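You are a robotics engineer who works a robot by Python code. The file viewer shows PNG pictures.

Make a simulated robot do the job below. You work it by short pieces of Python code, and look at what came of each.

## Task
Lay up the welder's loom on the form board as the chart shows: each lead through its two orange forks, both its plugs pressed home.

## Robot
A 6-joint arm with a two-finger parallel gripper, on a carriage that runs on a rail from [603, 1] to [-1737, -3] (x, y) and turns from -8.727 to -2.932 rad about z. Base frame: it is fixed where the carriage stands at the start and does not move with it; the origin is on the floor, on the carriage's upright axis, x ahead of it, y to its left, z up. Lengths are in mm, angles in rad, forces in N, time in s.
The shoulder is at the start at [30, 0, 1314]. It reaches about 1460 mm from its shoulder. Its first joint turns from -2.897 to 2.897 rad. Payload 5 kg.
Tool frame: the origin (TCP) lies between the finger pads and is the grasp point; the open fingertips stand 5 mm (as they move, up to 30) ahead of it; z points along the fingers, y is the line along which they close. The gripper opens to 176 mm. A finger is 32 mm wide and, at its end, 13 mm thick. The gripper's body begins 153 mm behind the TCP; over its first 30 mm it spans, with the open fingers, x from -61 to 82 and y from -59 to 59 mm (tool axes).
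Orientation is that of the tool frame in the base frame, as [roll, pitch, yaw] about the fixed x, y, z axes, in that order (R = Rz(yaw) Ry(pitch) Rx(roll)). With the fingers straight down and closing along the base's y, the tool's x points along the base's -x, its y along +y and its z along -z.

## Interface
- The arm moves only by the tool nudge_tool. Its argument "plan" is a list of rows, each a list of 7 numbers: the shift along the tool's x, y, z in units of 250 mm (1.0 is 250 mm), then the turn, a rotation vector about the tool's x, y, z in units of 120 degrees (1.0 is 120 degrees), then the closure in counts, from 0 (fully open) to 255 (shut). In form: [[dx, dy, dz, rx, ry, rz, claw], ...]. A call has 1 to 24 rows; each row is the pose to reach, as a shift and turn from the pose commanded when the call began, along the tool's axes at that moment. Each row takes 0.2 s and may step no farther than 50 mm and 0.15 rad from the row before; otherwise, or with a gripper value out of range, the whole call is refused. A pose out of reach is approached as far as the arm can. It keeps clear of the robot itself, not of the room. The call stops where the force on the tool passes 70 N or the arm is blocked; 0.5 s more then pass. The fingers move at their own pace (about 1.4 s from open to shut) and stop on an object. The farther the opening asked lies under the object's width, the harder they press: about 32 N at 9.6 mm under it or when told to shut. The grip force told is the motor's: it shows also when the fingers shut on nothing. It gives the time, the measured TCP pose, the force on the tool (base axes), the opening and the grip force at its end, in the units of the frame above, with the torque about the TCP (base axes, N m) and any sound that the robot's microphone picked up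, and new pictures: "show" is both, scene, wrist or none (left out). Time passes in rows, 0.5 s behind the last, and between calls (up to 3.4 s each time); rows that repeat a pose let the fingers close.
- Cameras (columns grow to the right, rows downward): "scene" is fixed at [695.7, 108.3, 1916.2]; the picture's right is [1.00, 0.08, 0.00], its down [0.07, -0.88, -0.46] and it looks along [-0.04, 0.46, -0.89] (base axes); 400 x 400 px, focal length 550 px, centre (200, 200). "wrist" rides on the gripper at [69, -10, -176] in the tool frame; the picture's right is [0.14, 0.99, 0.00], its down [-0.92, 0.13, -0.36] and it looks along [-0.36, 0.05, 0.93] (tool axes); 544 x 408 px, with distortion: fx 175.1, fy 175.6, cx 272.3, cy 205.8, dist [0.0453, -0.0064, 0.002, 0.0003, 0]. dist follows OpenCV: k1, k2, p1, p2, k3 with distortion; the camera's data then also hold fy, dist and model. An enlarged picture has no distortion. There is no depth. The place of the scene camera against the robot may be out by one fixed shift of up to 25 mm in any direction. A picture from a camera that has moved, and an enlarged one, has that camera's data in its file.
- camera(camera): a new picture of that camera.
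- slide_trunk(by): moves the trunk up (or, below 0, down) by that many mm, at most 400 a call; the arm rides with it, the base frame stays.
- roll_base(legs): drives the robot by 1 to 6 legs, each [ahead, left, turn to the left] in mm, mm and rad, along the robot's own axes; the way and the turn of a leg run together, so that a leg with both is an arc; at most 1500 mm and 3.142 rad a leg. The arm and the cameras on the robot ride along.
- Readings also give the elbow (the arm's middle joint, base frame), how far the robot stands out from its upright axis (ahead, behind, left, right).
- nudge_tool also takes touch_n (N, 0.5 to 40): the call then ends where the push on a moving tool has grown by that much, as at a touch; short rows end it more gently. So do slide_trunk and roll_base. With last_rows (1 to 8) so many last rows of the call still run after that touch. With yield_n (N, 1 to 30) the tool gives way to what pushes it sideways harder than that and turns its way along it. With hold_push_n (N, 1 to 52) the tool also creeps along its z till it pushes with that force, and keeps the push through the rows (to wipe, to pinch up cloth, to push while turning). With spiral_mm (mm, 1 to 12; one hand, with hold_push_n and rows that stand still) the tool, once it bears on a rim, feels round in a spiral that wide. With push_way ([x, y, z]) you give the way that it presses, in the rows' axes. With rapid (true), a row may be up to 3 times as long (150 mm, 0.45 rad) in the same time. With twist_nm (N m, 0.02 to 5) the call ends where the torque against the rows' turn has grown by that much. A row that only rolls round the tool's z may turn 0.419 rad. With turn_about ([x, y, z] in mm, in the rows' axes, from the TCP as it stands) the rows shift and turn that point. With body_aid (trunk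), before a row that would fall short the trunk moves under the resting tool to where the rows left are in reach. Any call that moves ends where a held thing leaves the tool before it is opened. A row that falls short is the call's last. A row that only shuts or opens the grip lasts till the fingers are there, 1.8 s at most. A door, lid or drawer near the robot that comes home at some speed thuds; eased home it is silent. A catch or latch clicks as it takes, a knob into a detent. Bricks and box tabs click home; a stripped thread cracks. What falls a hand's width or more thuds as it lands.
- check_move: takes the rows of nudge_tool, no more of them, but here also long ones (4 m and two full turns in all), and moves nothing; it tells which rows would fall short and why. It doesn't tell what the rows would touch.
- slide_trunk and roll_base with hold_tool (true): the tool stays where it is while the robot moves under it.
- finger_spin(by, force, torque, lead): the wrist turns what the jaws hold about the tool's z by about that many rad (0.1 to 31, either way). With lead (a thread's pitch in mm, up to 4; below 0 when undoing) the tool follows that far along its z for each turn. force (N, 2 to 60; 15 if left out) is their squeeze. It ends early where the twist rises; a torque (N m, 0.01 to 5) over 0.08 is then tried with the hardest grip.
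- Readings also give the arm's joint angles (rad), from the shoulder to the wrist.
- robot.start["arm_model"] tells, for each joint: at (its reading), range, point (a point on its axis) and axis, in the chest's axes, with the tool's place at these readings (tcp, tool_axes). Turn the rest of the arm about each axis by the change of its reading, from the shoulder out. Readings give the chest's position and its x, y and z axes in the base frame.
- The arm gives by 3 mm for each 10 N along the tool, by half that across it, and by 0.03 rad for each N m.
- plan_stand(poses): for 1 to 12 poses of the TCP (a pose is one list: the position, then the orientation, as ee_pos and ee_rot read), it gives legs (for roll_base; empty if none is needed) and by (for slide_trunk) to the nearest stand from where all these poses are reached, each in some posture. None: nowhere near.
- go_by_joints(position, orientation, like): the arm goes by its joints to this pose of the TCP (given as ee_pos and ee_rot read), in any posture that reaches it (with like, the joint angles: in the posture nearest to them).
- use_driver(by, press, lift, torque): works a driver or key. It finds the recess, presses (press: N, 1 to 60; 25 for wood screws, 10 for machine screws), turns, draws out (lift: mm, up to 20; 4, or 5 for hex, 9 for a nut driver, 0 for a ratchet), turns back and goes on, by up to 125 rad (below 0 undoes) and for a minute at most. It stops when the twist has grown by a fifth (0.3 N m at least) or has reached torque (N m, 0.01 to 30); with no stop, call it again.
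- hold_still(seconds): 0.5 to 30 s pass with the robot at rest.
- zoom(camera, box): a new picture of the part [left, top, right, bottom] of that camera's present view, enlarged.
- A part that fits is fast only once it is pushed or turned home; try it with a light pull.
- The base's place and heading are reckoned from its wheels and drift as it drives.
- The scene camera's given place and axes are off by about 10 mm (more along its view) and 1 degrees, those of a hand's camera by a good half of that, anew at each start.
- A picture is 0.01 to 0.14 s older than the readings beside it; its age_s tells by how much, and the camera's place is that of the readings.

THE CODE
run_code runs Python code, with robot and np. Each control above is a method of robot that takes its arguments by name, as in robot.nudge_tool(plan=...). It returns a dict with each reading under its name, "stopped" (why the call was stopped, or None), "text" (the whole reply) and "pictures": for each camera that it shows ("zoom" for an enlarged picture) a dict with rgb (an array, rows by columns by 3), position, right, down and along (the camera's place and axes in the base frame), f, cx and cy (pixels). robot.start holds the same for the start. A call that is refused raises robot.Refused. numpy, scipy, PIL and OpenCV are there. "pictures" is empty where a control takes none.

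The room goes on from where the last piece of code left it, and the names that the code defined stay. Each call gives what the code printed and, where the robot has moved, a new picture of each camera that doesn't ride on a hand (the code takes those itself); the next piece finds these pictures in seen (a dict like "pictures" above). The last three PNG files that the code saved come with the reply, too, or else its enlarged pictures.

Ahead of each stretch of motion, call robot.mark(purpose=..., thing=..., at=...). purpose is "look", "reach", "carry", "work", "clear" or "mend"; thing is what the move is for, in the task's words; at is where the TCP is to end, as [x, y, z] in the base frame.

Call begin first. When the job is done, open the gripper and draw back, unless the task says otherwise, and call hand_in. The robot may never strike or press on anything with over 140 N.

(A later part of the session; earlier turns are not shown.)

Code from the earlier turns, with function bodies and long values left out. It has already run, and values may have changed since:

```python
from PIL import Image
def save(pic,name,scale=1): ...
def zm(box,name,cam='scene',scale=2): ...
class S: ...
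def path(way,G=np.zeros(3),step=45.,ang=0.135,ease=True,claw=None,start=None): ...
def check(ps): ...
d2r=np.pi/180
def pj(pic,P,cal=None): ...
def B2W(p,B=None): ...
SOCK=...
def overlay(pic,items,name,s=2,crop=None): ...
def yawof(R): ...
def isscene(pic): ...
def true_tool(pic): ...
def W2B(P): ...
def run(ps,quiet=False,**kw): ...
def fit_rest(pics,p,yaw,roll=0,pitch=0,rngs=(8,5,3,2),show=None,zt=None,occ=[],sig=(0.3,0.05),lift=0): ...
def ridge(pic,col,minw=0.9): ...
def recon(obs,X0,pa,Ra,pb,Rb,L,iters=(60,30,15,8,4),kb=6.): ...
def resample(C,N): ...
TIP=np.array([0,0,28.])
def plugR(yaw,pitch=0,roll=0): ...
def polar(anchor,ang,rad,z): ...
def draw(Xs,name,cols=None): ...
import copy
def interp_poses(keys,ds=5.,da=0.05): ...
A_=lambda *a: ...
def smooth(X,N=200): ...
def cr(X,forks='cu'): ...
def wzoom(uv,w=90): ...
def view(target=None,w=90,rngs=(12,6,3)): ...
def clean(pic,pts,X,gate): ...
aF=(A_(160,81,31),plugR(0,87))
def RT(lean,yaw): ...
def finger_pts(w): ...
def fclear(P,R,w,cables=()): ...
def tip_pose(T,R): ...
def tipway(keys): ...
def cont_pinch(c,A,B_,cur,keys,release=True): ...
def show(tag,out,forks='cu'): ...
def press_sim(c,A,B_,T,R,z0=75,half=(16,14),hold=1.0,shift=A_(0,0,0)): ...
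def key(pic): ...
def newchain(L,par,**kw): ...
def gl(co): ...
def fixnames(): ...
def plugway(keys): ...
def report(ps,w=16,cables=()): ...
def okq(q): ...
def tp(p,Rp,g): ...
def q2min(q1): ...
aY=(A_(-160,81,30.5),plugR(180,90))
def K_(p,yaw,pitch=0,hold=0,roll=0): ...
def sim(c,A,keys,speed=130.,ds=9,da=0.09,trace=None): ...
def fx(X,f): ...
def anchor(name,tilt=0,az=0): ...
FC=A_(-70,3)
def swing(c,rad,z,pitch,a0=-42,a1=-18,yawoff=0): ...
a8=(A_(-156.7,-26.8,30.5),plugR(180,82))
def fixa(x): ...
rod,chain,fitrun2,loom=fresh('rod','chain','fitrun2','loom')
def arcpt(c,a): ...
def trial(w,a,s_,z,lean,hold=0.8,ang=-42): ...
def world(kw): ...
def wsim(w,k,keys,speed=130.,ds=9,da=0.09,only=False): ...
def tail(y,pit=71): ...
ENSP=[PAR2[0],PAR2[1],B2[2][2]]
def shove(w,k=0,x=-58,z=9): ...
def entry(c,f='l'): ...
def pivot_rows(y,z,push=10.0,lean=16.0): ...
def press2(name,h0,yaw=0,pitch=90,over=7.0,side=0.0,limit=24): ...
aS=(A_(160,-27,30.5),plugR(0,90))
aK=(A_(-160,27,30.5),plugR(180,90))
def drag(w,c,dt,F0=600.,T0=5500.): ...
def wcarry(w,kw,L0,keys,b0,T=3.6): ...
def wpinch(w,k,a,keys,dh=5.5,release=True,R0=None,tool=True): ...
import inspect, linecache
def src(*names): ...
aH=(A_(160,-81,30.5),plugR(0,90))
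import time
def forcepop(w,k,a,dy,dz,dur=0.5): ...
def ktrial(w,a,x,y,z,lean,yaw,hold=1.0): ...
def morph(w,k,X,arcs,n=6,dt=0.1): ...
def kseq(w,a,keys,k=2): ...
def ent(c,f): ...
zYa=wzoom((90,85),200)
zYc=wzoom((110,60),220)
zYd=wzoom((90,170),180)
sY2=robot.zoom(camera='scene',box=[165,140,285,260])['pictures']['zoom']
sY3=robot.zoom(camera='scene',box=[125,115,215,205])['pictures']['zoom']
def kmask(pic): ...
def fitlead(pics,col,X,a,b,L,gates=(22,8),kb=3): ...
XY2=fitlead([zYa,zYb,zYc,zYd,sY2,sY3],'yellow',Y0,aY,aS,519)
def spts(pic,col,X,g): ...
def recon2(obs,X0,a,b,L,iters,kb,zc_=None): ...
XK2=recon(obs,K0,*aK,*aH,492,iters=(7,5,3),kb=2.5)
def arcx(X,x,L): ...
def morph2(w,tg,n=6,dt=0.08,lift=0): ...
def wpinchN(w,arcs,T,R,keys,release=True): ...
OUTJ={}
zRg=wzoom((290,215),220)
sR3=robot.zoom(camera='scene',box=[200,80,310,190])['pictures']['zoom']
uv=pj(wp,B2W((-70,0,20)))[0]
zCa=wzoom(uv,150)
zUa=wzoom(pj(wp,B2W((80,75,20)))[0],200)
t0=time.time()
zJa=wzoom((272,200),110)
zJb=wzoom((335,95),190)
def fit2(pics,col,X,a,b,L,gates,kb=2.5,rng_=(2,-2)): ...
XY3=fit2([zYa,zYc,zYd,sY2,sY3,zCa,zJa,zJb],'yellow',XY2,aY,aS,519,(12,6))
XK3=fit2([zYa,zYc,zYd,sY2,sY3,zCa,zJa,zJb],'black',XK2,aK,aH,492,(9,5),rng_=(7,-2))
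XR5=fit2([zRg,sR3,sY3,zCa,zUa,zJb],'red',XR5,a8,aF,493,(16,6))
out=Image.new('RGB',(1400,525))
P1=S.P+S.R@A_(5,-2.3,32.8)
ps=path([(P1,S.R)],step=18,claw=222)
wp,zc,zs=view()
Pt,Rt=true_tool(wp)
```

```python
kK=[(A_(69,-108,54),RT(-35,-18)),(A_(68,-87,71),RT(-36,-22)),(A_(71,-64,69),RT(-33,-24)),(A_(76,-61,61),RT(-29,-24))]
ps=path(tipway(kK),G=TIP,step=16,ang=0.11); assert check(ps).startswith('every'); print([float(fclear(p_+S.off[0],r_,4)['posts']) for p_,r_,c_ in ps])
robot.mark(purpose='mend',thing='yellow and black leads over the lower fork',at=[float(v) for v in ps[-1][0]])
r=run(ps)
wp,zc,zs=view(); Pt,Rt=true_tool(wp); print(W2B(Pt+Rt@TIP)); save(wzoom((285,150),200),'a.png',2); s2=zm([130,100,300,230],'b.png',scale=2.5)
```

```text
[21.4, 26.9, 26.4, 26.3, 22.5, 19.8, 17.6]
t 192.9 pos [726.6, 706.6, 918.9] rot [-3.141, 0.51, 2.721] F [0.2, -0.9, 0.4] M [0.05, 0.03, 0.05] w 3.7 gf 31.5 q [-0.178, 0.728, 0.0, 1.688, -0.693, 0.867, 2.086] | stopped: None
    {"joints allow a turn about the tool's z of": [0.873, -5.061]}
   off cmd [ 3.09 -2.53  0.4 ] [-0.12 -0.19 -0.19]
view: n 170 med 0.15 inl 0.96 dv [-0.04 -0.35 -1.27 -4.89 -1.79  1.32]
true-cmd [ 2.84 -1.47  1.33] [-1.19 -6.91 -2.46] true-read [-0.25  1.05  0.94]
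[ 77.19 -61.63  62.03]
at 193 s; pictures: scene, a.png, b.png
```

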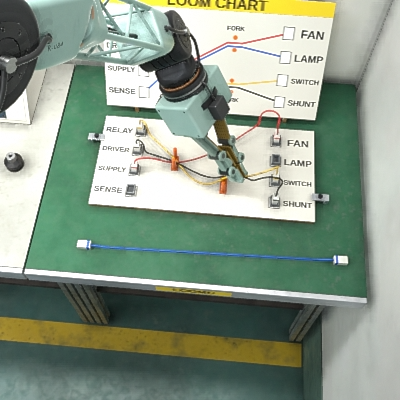

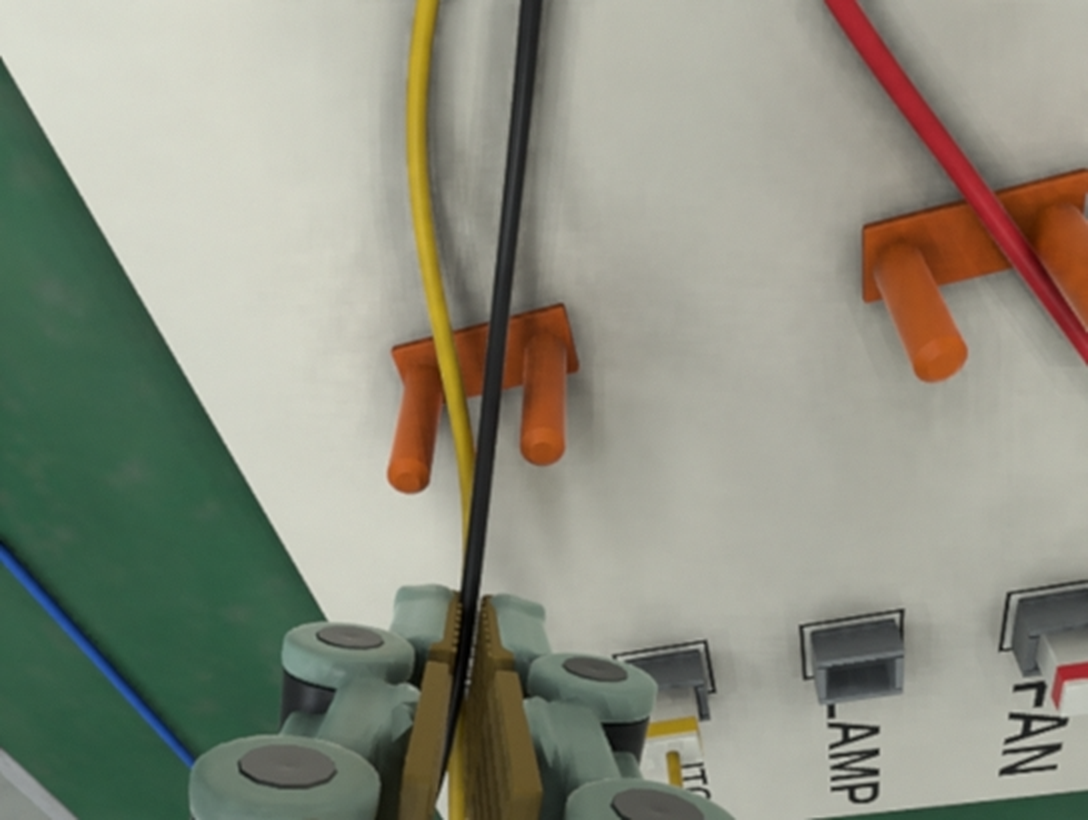

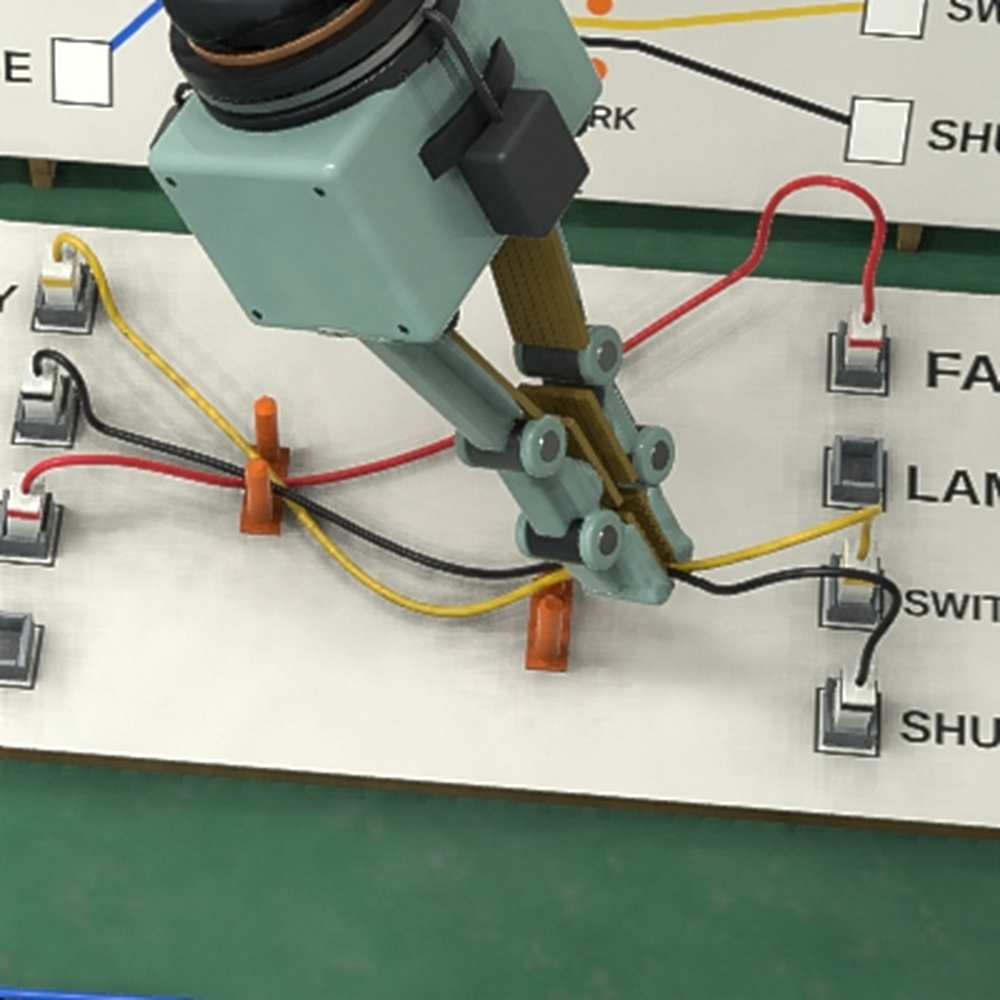

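```python
S.off=(A_(2.0,-1.5,0.9),np.eye(3))
kK=[(A_(85,-63,43),RT(-21,-24)),(A_(90,-72,22),RT(-9,-27)),(A_(93,-80,3),RT(0,-30))]
ps=path(tipway(kK),G=TIP,step=14,ang=0.11); assert check(ps).startswith('every'); print([float(fclear(p_+S.off[0],r_,4)['posts']) for p_,r_,c_ in ps])
robot.mark(purpose='mend',thing='press the yellow and black leads down into the lower fork',at=[float(v) for v in ps[-1][0]])
r=run(ps)
wp,zc,zs=view(); Pt,Rt=true_tool(wp); print(W2B(Pt+Rt@TIP)); save(wzoom((285,190),260),'a.png',2); s2=zm([140,110,300,240],'b.png',scale=2.5)
```

```text
[16.7, 16.6, 17.3, 19.7, 20.5, 23.1, 25.3]
t 194.7 pos [756.0, 684.6, 863.1] rot [3.14, -0.001, 2.622] F [-0.4, -1.5, 0.5] M [0.06, -0.04, -0.01] w 3.7 gf 31.5 q [0.065, 0.752, 0.0, 1.663, 0.0, 0.723, 1.449] | stopped: None
    {"joints allow a turn about the tool's z of": [1.571, -4.363]}
   off cmd [ 3.25 -0.64 -0.41] [0.11 0.   0.15]
view: n 154 med 0.26 inl 0.94 dv [-2.04  0.33 -1.06 -0.93  3.57  2.52]
true-cmd [ 2.22 -0.59  1.36] [ 5.63 -3.52  0.05] true-read [-1.03  0.06  1.77]
[ 93.32 -78.93   3.46]
at 195 s; pictures: scene, a.png, b.png
```

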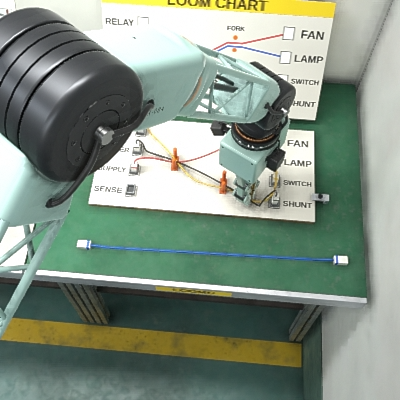

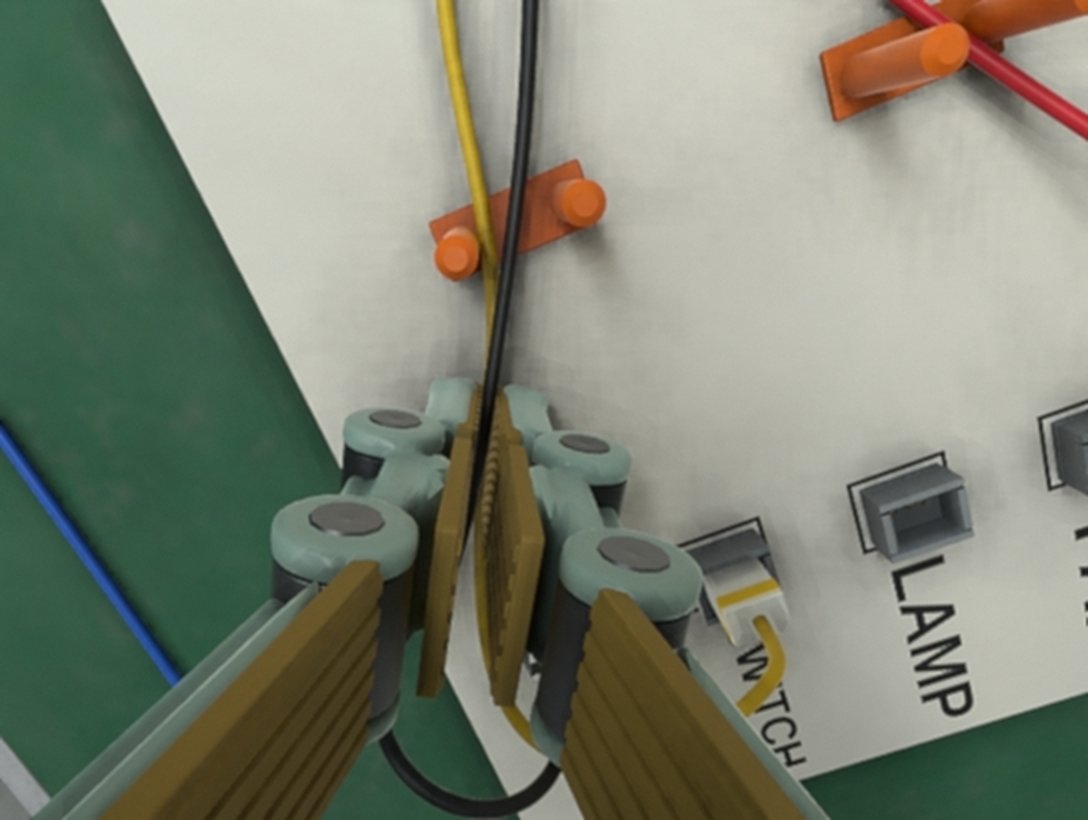

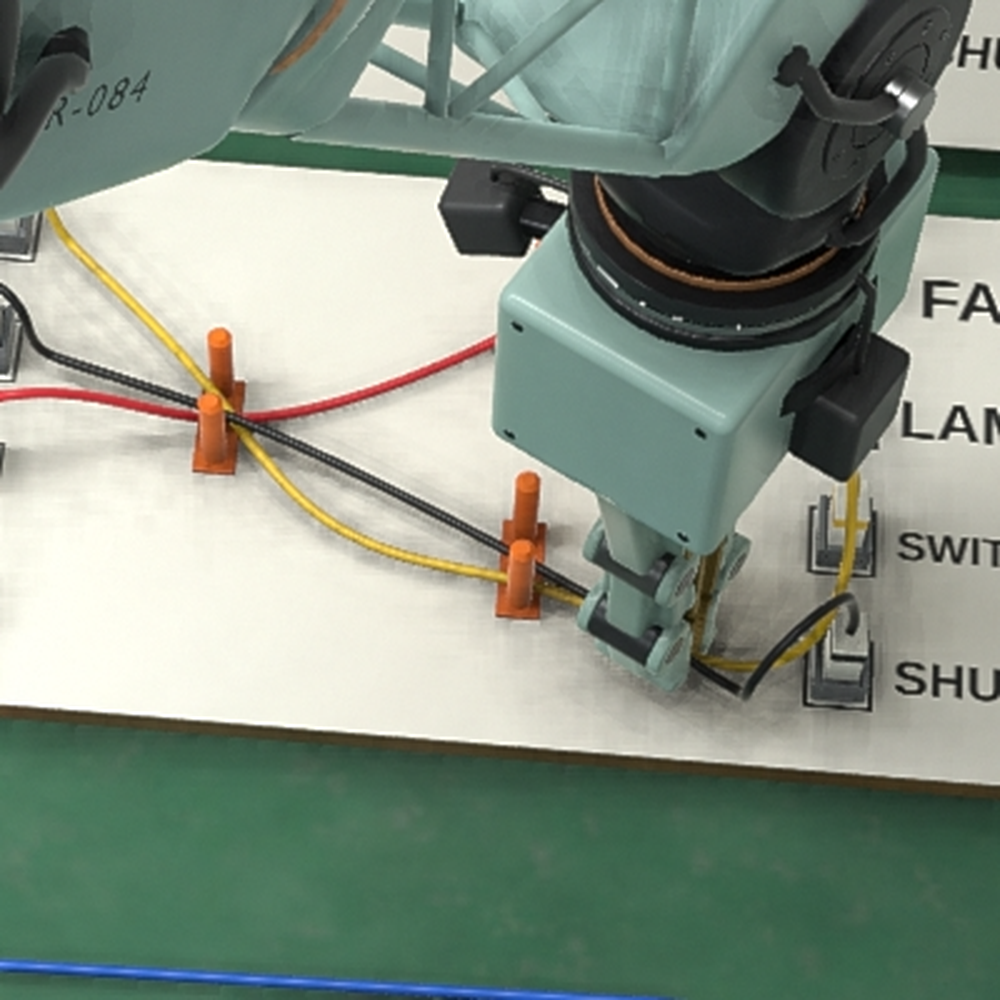

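```python
print(fclear(S.P+S.off[0],S.R,58))
robot.mark(purpose='clear',thing='yellow and black leads',at=[float(v) for v in S.P])
r=run([(S.P,S.R,172)])
wp,zc,zs=view(); Pt,Rt=true_tool(wp); zL=wzoom((272,205),240); save(zL,'a.png',2); sL4=zm([190,135,300,245],'b.png',scale=2.5); wpL=wp
```

```text
{'posts': np.float64(33.8), 'board': np.float64(3.0)}
t 195.7 pos [755.3, 684.8, 863.4] rot [3.14, 0.001, 2.622] F [0.2, 0.5, -0.4] M [0.01, 0.03, 0.01] w 57.7 gf 0.0 q [0.063, 0.754, 0.0, 1.665, -0.003, 0.721, 1.454] | stopped: None
    {'mean force': [-0.16, -0.05, 0.22], "joints allow a turn about the tool's z of": [1.571, -4.363]}
   off cmd [ 2.55 -0.44 -0.11] [ 0.05 -0.1   0.15]
view: n 99 med 0.17 inl 0.89 dv [-1.02 -1.08 -1.89 -3.89  3.91  0.23]
true-cmd [ 2.24 -0.3   0.74] [  3.2  -10.64   1.02] true-read [-0.31  0.14  0.85]
at 196 s; pictures: scene, a.png, b.png
```

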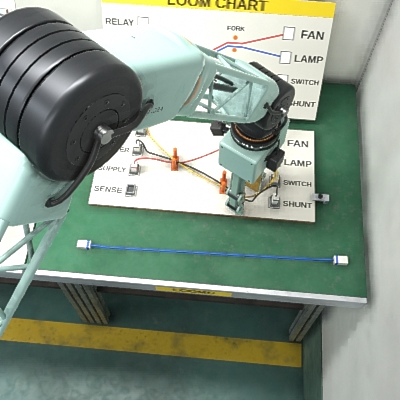

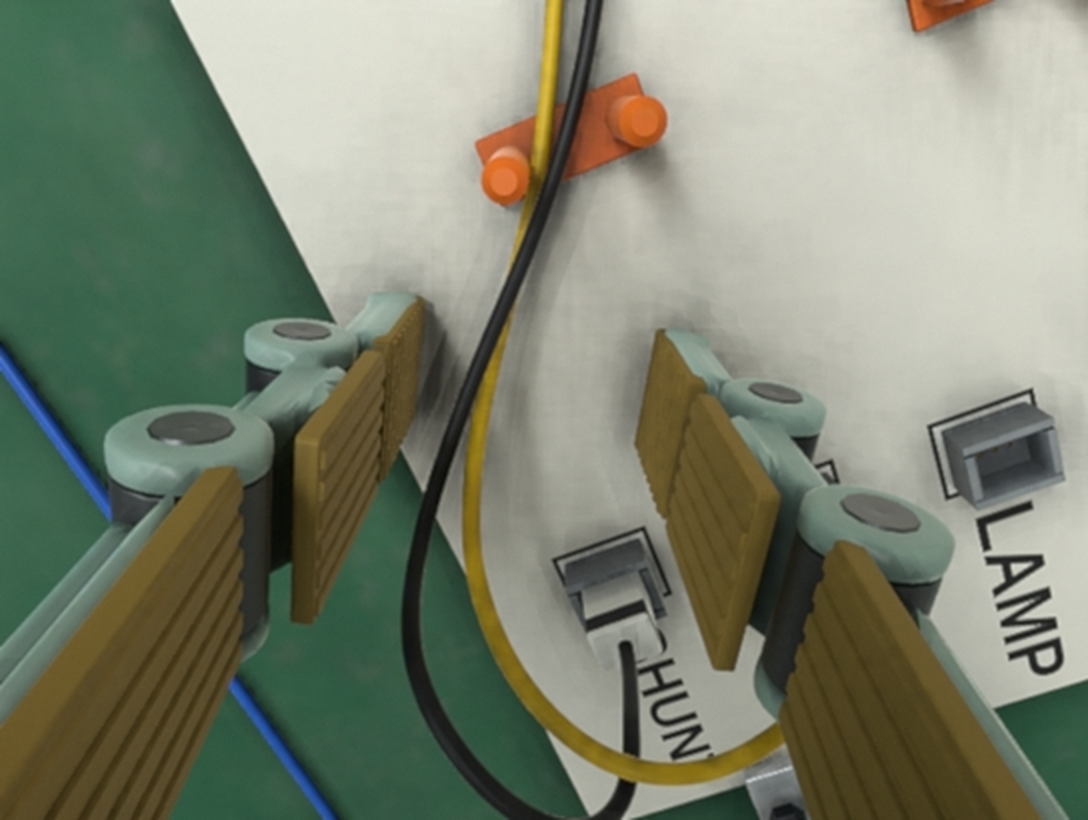

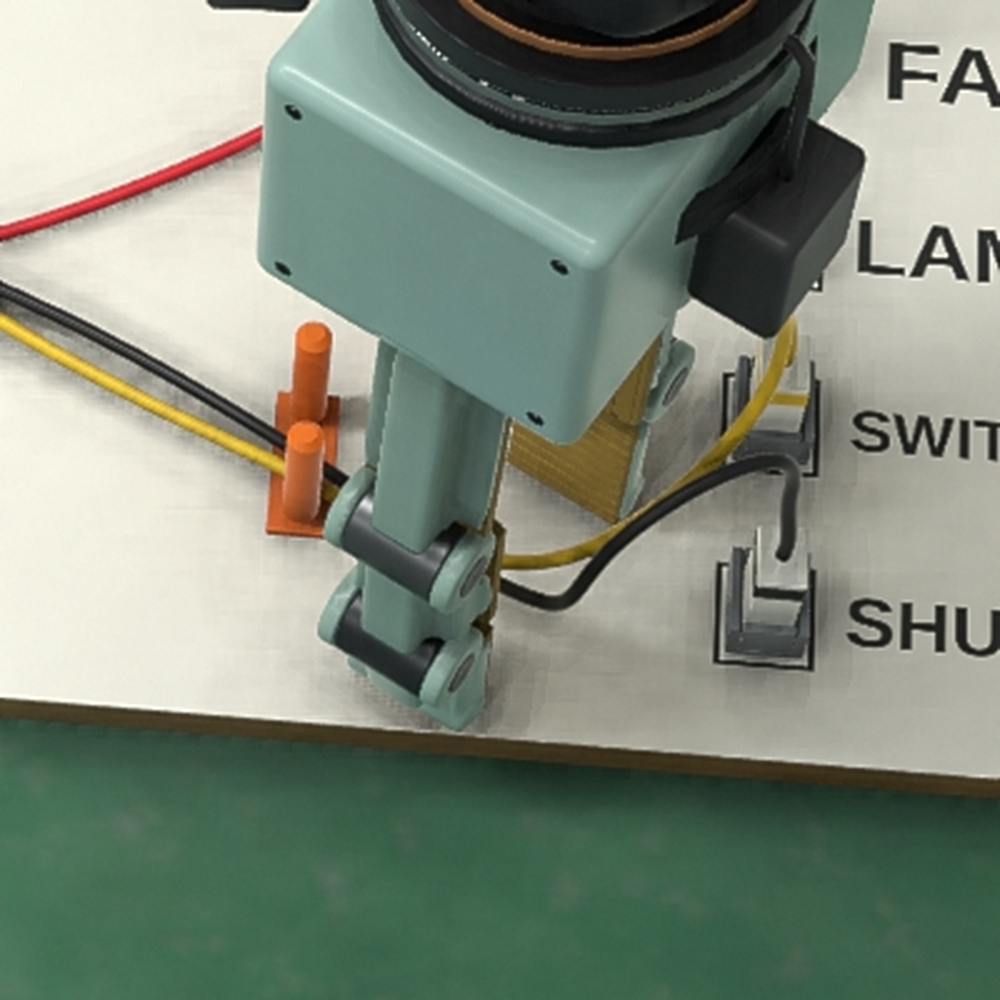

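```python
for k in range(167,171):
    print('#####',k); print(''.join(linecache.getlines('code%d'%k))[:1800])
zl=zm([50,212,117,279],'b.png',scale=1); zr=zm([306,226,373,293],'b.png',scale=1)
pBl,RBl=fit_rest([zl],B2W((-227.9,-216.8,-6)),181.5*d2r,rngs=(8,5,3,2),show='a.png',sig=(0.03,0.03)); print(W2B(pBl),np.degrees(yawof(RBl)))
pBr,RBr=fit_rest([zr],B2W((290.2,-203.5,-6)),1.5*d2r,rngs=(8,5,3,2),show='b.png',sig=(0.03,0.03)); print(W2B(pBr),np.degrees(yawof(RBr)))
```

```text
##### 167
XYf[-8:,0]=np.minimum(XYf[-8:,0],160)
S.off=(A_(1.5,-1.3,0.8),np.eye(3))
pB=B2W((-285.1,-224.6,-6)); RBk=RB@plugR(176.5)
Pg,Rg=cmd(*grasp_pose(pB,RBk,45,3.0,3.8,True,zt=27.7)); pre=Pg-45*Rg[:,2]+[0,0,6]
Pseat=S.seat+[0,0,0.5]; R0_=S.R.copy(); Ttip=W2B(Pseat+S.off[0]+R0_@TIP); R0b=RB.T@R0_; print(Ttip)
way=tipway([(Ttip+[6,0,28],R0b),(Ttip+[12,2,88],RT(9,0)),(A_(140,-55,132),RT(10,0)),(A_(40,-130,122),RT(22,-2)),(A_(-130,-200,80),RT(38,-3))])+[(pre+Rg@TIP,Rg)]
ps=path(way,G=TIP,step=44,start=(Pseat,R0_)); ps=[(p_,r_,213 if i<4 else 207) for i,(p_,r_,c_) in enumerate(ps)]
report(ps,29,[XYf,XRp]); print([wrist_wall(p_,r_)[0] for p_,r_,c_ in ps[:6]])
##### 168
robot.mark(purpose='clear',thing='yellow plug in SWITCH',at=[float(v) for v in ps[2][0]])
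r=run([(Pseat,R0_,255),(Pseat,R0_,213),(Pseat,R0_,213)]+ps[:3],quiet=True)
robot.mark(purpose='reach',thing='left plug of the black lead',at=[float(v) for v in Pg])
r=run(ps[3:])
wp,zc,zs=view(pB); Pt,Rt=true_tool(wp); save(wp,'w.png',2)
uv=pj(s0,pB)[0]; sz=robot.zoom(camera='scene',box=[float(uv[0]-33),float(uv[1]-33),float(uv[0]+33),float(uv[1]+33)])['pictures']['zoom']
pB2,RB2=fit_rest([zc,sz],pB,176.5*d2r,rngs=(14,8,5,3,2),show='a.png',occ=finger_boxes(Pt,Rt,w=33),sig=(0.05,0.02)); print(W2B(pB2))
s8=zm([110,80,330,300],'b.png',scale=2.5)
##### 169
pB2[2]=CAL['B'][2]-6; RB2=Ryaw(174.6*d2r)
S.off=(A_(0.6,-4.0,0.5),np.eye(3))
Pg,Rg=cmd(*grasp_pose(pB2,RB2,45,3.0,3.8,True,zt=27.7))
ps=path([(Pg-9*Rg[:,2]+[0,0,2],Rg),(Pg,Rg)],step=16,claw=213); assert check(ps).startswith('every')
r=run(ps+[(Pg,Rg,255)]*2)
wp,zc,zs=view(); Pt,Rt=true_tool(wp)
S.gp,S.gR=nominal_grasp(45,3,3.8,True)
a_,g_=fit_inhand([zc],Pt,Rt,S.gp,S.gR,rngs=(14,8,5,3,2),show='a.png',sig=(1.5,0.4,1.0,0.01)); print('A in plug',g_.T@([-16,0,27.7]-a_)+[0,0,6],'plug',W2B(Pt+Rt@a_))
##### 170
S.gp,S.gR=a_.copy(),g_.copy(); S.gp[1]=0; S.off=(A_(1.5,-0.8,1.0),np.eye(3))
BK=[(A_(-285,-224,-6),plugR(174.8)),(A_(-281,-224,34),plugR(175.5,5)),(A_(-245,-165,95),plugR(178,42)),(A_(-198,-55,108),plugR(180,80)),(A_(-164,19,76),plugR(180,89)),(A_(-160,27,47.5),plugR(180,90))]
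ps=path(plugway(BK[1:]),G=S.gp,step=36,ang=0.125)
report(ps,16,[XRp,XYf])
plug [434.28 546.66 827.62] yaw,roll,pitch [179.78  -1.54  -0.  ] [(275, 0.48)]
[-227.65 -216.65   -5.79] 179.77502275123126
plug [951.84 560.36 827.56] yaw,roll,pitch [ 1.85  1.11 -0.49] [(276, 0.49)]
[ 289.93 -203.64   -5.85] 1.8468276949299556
at 196 s; pictures: a.png, b.png
```

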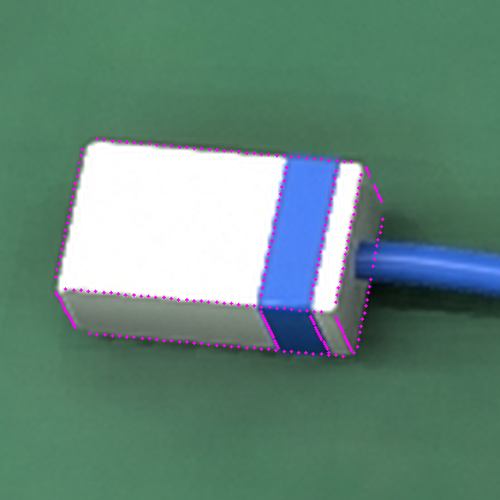

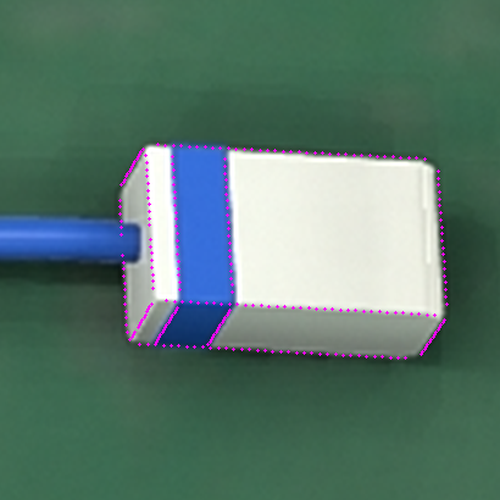

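```python
fixnames(); t0=time.time()
def joinat(Xl,Xr,x=-45):
    A=smooth(Xl);B=smooth(Xr); return resample(np.vstack([A[:np.argmax(A[:,0]>x)],B[np.argmax(B[:,0]>x+45):]]),51)
XYs=joinat(XY3,OUTJ['A',0][1].X); XKs=joinat(XK3,OUTJ['A',0][2].X)
CAB=[resample(smooth(X),30) for X in (XR5,XYs,XKs)]
aB=(A_(-160,-81,30.5),plugR(180,90)); aL=(A_(160,27,30.5),plugR(0,90))
BB=[(A_(-227.7,-216.7,-6),plugR(180.5)),(A_(-222,-215,32),plugR(180.5,6)),(A_(-198,-175,84),plugR(180,42)),(A_(-172,-115,92),plugR(180,78)),(A_(-161,-84,68),plugR(180,89)),(A_(-160,-81,47.5),plugR(180,90))]
def bcarry(kw,keys,T=3.0):
    c=fitrun2.make(519,**kw); c.cables=CAB; c.A=keys[0]; c.B=(A_(290,-203.6,-6),plugR(1.6)); w=[c]
    for k in range(3): loom.step(w,1.)
    c.loose=True; ip=interp_poses(keys,8,0.08)
    for A in ip: c.A=A; drag(w,c,T/len(ip))
    for k in range(8): c.A=(keys[-1][0]-[0,0,2.125*(k+1)],keys[-1][1]); drag(w,c,0.8)
    return w
B1=[bcarry(kw,BB) for kw in ENSP[::2]]
for w in B1: print(w[0].B[0],np.degrees(yawof(w[0].B[1])),arcpt(w[0],88))
draw([w[0].X for w in B1]+CAB,'a.png',['blue','cyan','red','gold','black']); print(time.time()-t0)
```

```text
[ 290.34 -202.57   -6.  ] -2.338095484513141 (array([-105.13,  -94.09,   78.73]), np.float64(2.882920543767775), np.float64(-14.491855351520535))
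[ 287.5  -203.65   -6.  ] 1.5143990218415155 (array([-100.4 ,  -96.3 ,   76.45]), np.float64(7.04626080669893), np.float64(-16.225005158446713))
4.571298360824585
at 196 s; pictures: a.png
```

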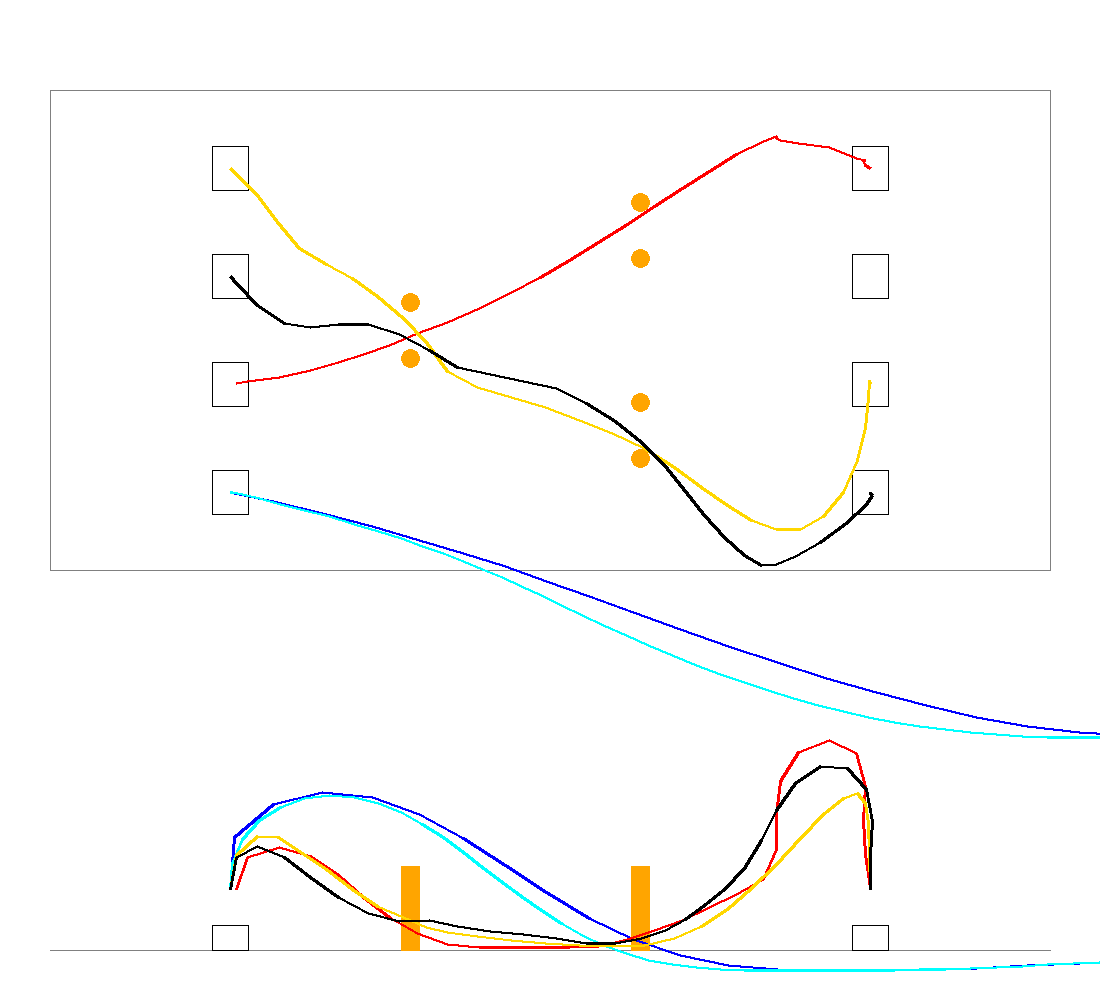

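```python
fixnames(); t0=time.time(); SE=SOCK['SENSE']
def bswing(w,a,ang1,hd1,r2,ang2,hd2,z1=70):
    p,sl_,hd_=arcpt(w[0],a); r1=np.hypot(p[0]-SE[0],p[1]-SE[1])
    keys=[(polar(SE,ang1*0.45,r1,z1+2),RT(2,(hd1+hd_)/2),0.7),(polar(SE,ang1,r1,z1),RT(0,hd1),0.7),(polar(SE,(2*ang1+ang2)/3,(r1+r2)/2,35),RT(0,hd1),0.6),(polar(SE,ang2,r2,3),RT(0,hd2),0.6),(polar(SE,ang2,r2,3),RT(0,hd2),1.5)]
    return wpinch(w,0,a,keys)
OB={}
for par in [(88,42,50,44,38,45),(88,45,60,44,38,50),(88,50,60,44,40,45),(95,45,55,52,40,48),(100,45,50,58,40,48),(88,42,70,44,36,55)]:
    for m_,w in enumerate(B1):
        o=bswing(w,*par); c=o[0]; OB[par,m_]=o
        print(par,m_,'entry',ent(c,'c'),'held',fx(c.held,'cl'),'after',fx(c.X,'cl'),c.B[0].round(),np.degrees(yawof(c.B[1])).round())
print(time.time()-t0)
draw([OB[k][0].X for k in list(OB)[2:4]]+[OB[k][0].held for k in list(OB)[2:4]]+CAB,'a.png',['blue','cyan','gray','green','red','gold','black'])
```

```text
(88, 42, 50, 44, 38, 45) 0 entry (-25.3, 43.7) held c[[-28.2, 6.5]] l[[-20.6, 2.3]] after c[[-19.2, 21.8]] l[[-21.0, 1.9]] [ 261. -184.   -6.] -23.0
(88, 42, 50, 44, 38, 45) 1 entry (-23.1, 42.3) held c[[-30.5, 3.6]] l[[-21.5, 2.0]] after c[[-20.1, 9.6]] l[[-21.3, 2.1]] [ 259. -185.   -6.] -24.0
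(88, 45, 60, 44, 38, 50) 0 entry (-19.7, 41.5) held c[[-22.6, 9.9]] l[[-22.1, 2.9]] after c[[-18.5, 15.5]] l[[-22.1, 2.9]] [ 255. -182.   -6.] -22.0
(88, 45, 60, 44, 38, 50) 1 entry (-17.5, 43.0) held c[[-24.3, 9.9]] l[[-21.6, 2.6]] after c[[-20.3, 19.0]] l[[-22.3, 4.5]] [ 253. -185.   -6.] -16.0
(88, 50, 60, 44, 40, 45) 0 entry (-16.7, 43.5) held c[[-20.7, 10.5]] l[[-21.1, 12.9]] after c[[-19.2, 14.0]] l[[-22.5, 12.9]] [ 251. -178.   -6.] -26.0
(88, 50, 60, 44, 40, 45) 1 entry (-14.3, 43.6) held c[[-21.1, 11.7]] l[[-21.7, 8.2]] after c[[-19.4, 11.8]] l[[-22.2, 7.8]] [ 249. -181.   -6.] -18.0
(95, 45, 55, 52, 40, 48) 0 entry (-22.0, 43.5) held c[[-24.4, 8.5]] l[[-21.4, 2.7]] after c[[-19.7, 16.6]] l[[-20.6, 2.7]] [ 258. -183.   -6.] -21.0
(95, 45, 55, 52, 40, 48) 1 entry (-14.8, 43.7) held c[[-20.8, 11.5]] l[[-21.8, 3.3]] after c[[-20.0, 20.6]] l[[-22.9, 4.9]] [ 251. -181.   -6.] -23.0
(100, 45, 50, 58, 40, 48) 0 entry (-12.8, 43.0) held c[[-20.2, 17.6]] l[[-20.7, 17.6]] after c[[-18.3, 15.9]] l[[-22.8, 9.1]] [ 251. -180.   -6.] -17.0
(100, 45, 50, 58, 40, 48) 1 entry (-15.5, 43.9) held c[[-21.2, 10.3]] l[[-21.9, 5.2]] after c[[-20.3, 22.0]] l[[-21.2, 4.2]] [ 252. -184.   -6.] -17.0
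(88, 42, 70, 44, 36, 55) 0 entry (-19.3, 39.9) held c[[-22.0, 9.8]] l[[-21.8, 2.5]] after c[[-18.7, 16.4]] l[[-22.3, 2.7]] [ 255. -179.   -6.] -27.0
(88, 42, 70, 44, 36, 55) 1 entry (-16.5, 43.4) held c[[-23.1, 10.2]] l[[-21.8, 2.4]] after c[[-20.1, 20.1]] l[[-22.8, 4.7]] [ 251. -185.   -6.] -15.0
47.76632499694824
at 196 s; pictures: a.png
```

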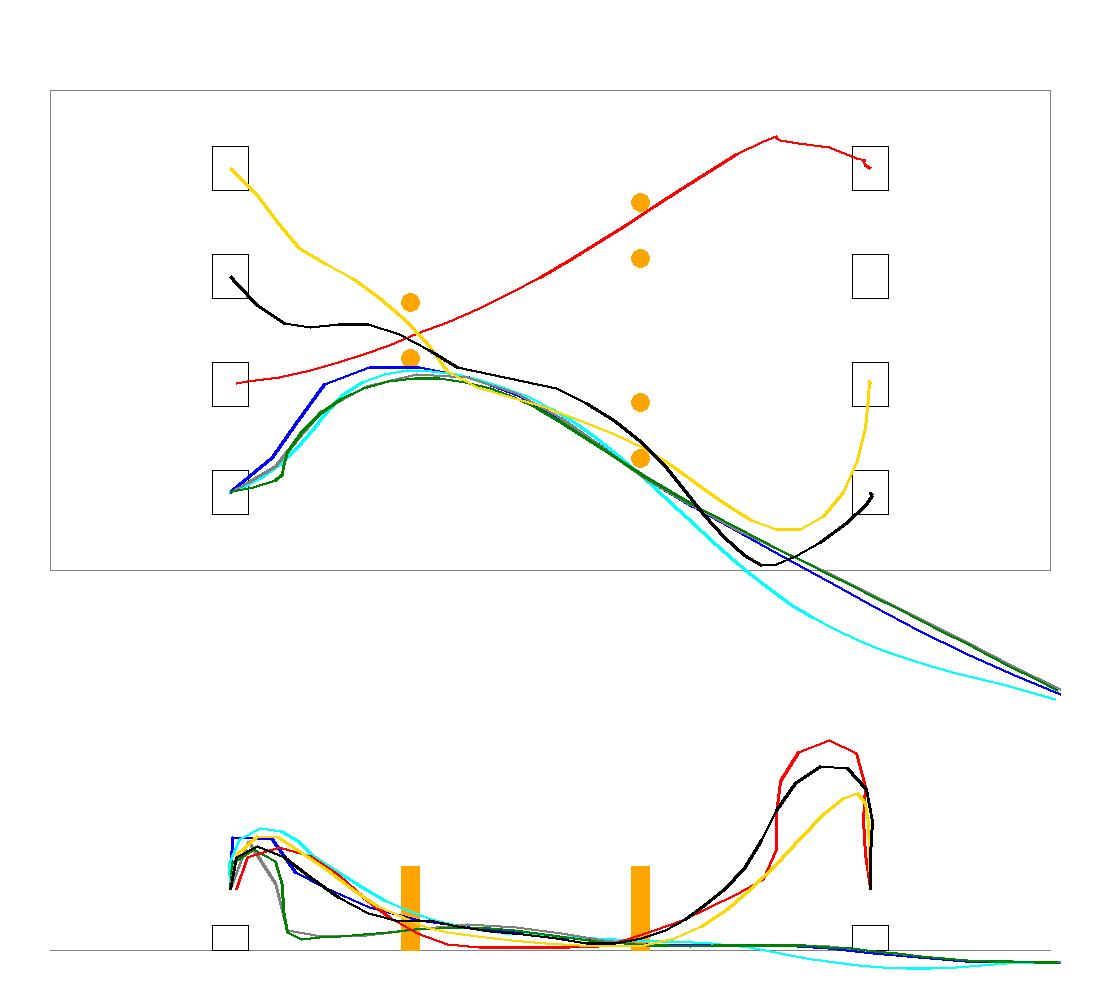

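```python
fixnames(); t0=time.time()
def bset(w,a,r2,ang2,hd2):
    p,sl_,hd_=arcpt(w[0],a); r1=np.hypot(p[0]-SE[0],p[1]-SE[1])
    keys=[(polar(SE,ang2*0.8-3,(r1+r2)/2+3,50),RT(0,hd2*0.8-3),0.8),(polar(SE,ang2,r2,3),RT(0,hd2),0.9),(polar(SE,ang2,r2,3),RT(0,hd2),1.5)]
    return wpinch(w,0,a,keys)
BS={}
for par in [(88,42,0,0),(88,42,15,15),(88,42,28,28)]:
    for m_,w in enumerate(B1):
        o=bset(w,*par); c=o[0]; BS[par[2],m_]=o
        print(par,m_,'held',fx(c.held,'cl'),'after',fx(c.X,'cl'),c.B[0].round(),np.degrees(yawof(c.B[1])).round())
print(time.time()-t0)
draw([o[0].X for o in BS.values()]+CAB,'a.png',['blue','cyan','gray','green','purple','magenta','red','gold','black'])
XS=[]
for m_ in (0,1):
    w=copy.deepcopy(BS[15,m_]); w[0].loose=False; b=w[0].B; y0=np.degrees(yawof(b[1]))
    ks=[K_(b[0]+[-6,2,35],y0,0),K_(polar(SE,-10,400,160),-10,-10),K_(polar(SE,5,345,260),0,-20),K_(polar(SE,25,325,280),20,-20),K_(polar(SE,43,325,280),38,-20),K_(polar(SE,43,330,220),38,-5),K_(polar(FC,30,262,215),24,0),K_(polar(FC,18,265,215),12,0)]
    o=wsim(w,0,ks); print([fx(X[0],'cu') for X,F in o[0].at],[round(F) for X,F in o[0].at]); XS.append([X[0] for X,F in o[0].at])
draw(XS[0],'b.png'); print(time.time()-t0)
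```

```text
(88, 42, 0, 0) 0 held c[[-85.7, 3.7]] l[[-78.9, -0.5]] after c[[-72.8, 30.1]] l[[-80.6, -2.5]] [ 290. -203.   -6.] -2.0
(88, 42, 0, 0) 1 held c[[-88.4, 5.6]] l[[-89.6, -4.0]] after c[[-72.4, 35.6]] l[[-100.9, -8.5]] [ 288. -199.   -6.] -10.0
(88, 42, 15, 15) 0 held c[[-68.4, 3.4]] l[[-60.6, 2.3]] after c[[-59.1, 22.5]] l[[-51.8, 2.4]] [ 288. -197.   -6.] -19.0
(88, 42, 15, 15) 1 held c[[-69.8, 5.1]] l[[-65.6, 2.2]] after c[[-57.9, 23.3]] l[[-57.2, 2.2]] [ 285. -200.   -6.] -12.0
(88, 42, 28, 28) 0 held c[[-53.7, 3.2]] l[[-45.4, 2.1]] after c[[-46.9, 21.0]] l[[-26.1, 1.9]] [ 279. -193.   -6.] -22.0
(88, 42, 28, 28) 1 held c[[-54.9, 4.6]] l[[-50.5, 2.1]] after c[[-47.0, 21.8]] l[[-27.7, 2.1]] [ 275. -197.   -6.] -11.0
8.712217330932617
['c[[-59.2, 25.4]] u[[-149.7, 3.2]]', 'c[[-60.8, 20.1]] u[[-146.5, 2.1]]', 'c[[-77.5, 23.1]] u[[-120.8, 30.8]]', 'c[[-63.0, 25.3]] u[[-54.3, 60.6]]', 'c[[-51.1, 27.4]] u[[61.1, 243.1]]', 'c[[-53.2, 25.0]] u[[64.6, 195.1]]', 'c[[-51.4, 20.7]] u[[3.6, 57.4]]', 'c[[-50.9, 21.1]] u[[-8.5, 46.8]]'] [425, 257, 287, 277, 280, 234, 285, 255]
['c[[-57.9, 25.5]] u[[-156.1, 2.7]]', 'c[[-63.2, 22.4]] u[[-149.9, 1.9]]', 'c[[-76.2, 23.9]] u[[-120.1, 26.8]]', 'c[[-60.2, 25.4]] u[[-52.5, 53.9]]', 'c[[-45.6, 26.5]] u[[59.6, 231.9]]', 'c[[-43.7, 27.0]] u[[61.4, 180.5]]', 'c[[-43.9, 23.9]] u[[11.0, 46.1]]', 'c[[-43.0, 24.1]] u[[-6.1, 34.4]]'] [215, 197, 298, 293, 296, 208, 278, 279]
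15.951507329940796
at 196 s; pictures: a.png, b.png
```

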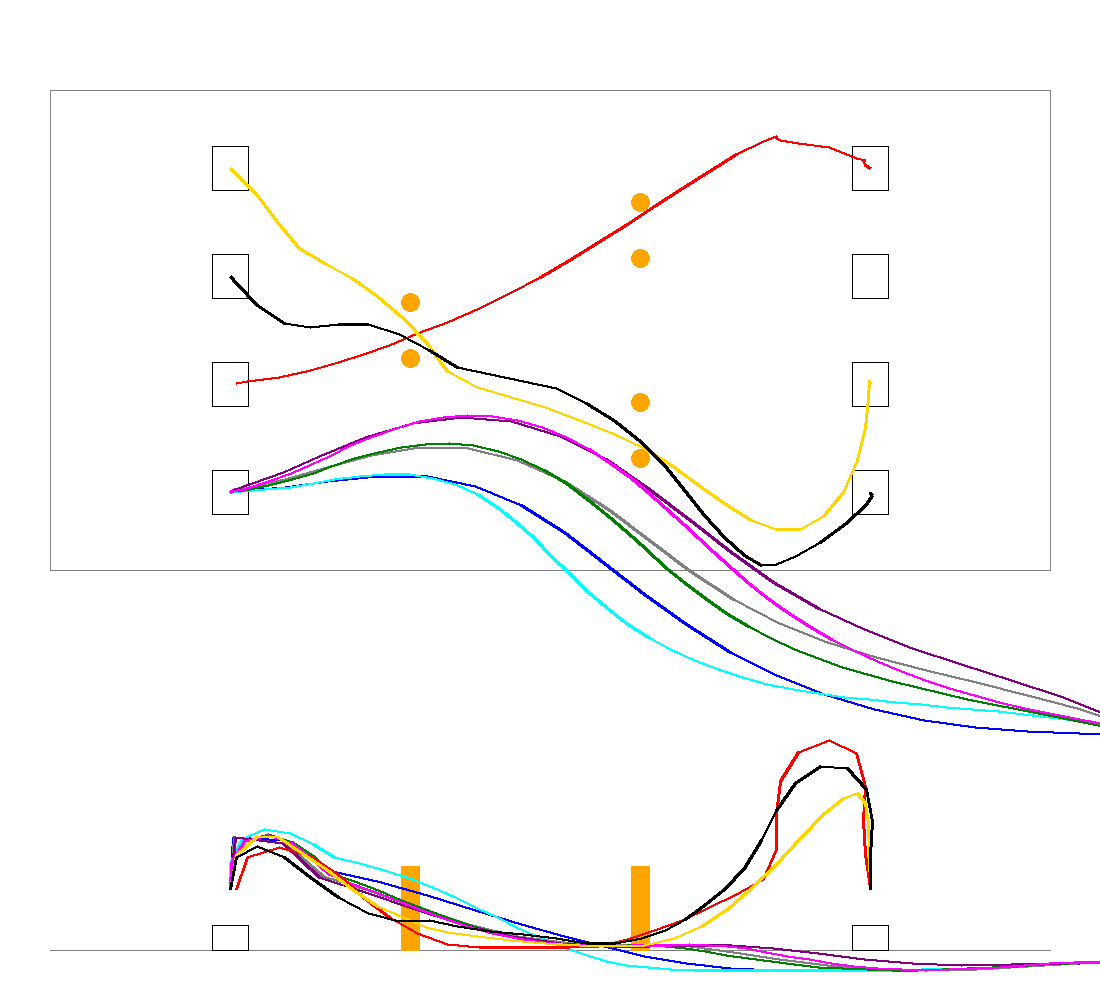

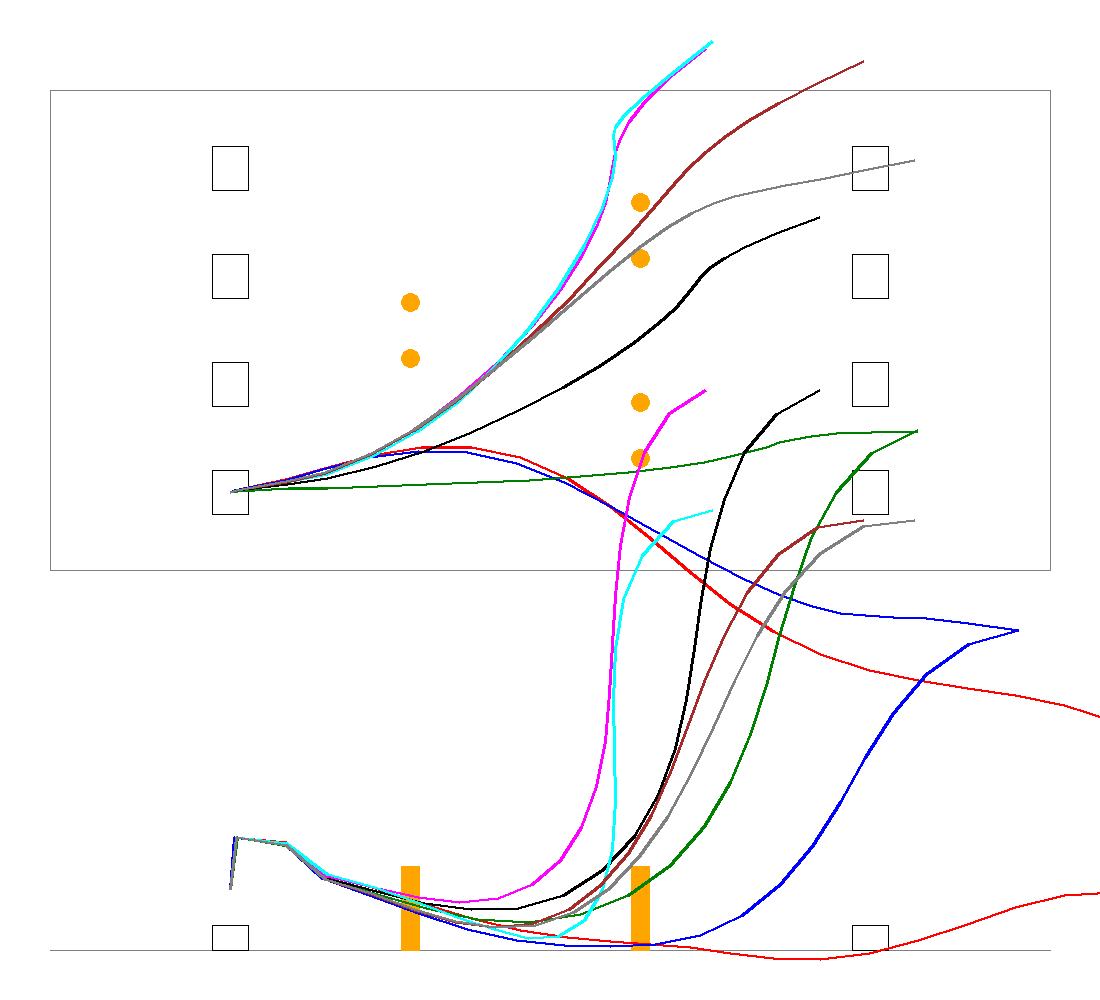

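```python
fixnames(); t0=time.time(); XS=[]; BY=[]
for m_ in (0,1):
    w=copy.deepcopy(B1[m_]); w[0].loose=False; b=w[0].B; y0=np.degrees(yawof(b[1]))
    ks=[K_(b[0]+[-8,4,40],y0,0),K_(polar(SE,-8,425,160),-6,0),K_(polar(SE,5,405,215),4,0),K_(polar(SE,20,405,220),18,0),K_(polar(SE,31,405,215),28,0),K_(polar(SE,30,405,165),26,12),K_(polar(SE,25,385,115),16,40),K_((165,48,78),5,62),K_((132,27,45),0,72,1.0)]
    o=wsim(w,0,ks); print([fx(X[0],'cu') for X,F in o[0].at],[round(F) for X,F in o[0].at],ent(o[0],'u')); XS.append([X[0] for X,F in o[0].at]); BY.append(o)
draw(XS[0]+CAB,'b.png',['red','blue','green','black','magenta','cyan','brown','gray','purple','pink','gold','gray']); print(time.time()-t0)
```

```text
['c[[-102.3, 69.0]] u[[-191.3, -1.5]]', 'c[[-96.7, 62.4]] u[[-166.7, 17.7]]', 'c[[-100.2, 69.1]] u[[-161.2, 49.2]]', 'c[[-79.2, 71.3]] u[[-93.5, 52.3]]', 'c[[-70.1, 72.0]] u[[-55.0, 56.0]]', 'c[[-78.7, 63.7]] u[[-68.8, 26.2]]', 'c[[-88.4, 59.0]] u[[-75.9, 2.9]]', 'c[[-90.3, 57.9]] u[[-47.4, 9.0]]', 'c[[-89.1, 58.6]] u[[-54.7, 6.3]]'] [205, 257, 775, 251, 251, 260, 352, 428, 552] (-134.1, 43.7)
['c[[-105.8, 67.2]] u[[-205.0, -4.9]]', 'c[[-94.0, 58.2]] u[[-162.6, 12.1]]', 'c[[-95.9, 53.0]] u[[-164.4, 41.1]]', 'c[[-74.1, 63.6]] u[[-91.0, 41.4]]', 'c[[-56.8, 61.3]] u[[-35.3, 41.2]]', 'c[[-58.9, 50.7]] u[[-37.5, 6.9]]', 'c[[-71.9, 63.5]] u[[-45.0, 2.2]]', 'c[[-69.2, 64.5]] u[[-34.1, 4.7]]', 'c[[-52.1, 62.9]] u[[-39.0, 3.8]]'] [181, 256, 1759, 256, 263, 251, 324, 388, 453] (-130.1, 35.6)
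8.208405494689941
at 196 s; pictures: b.png
```

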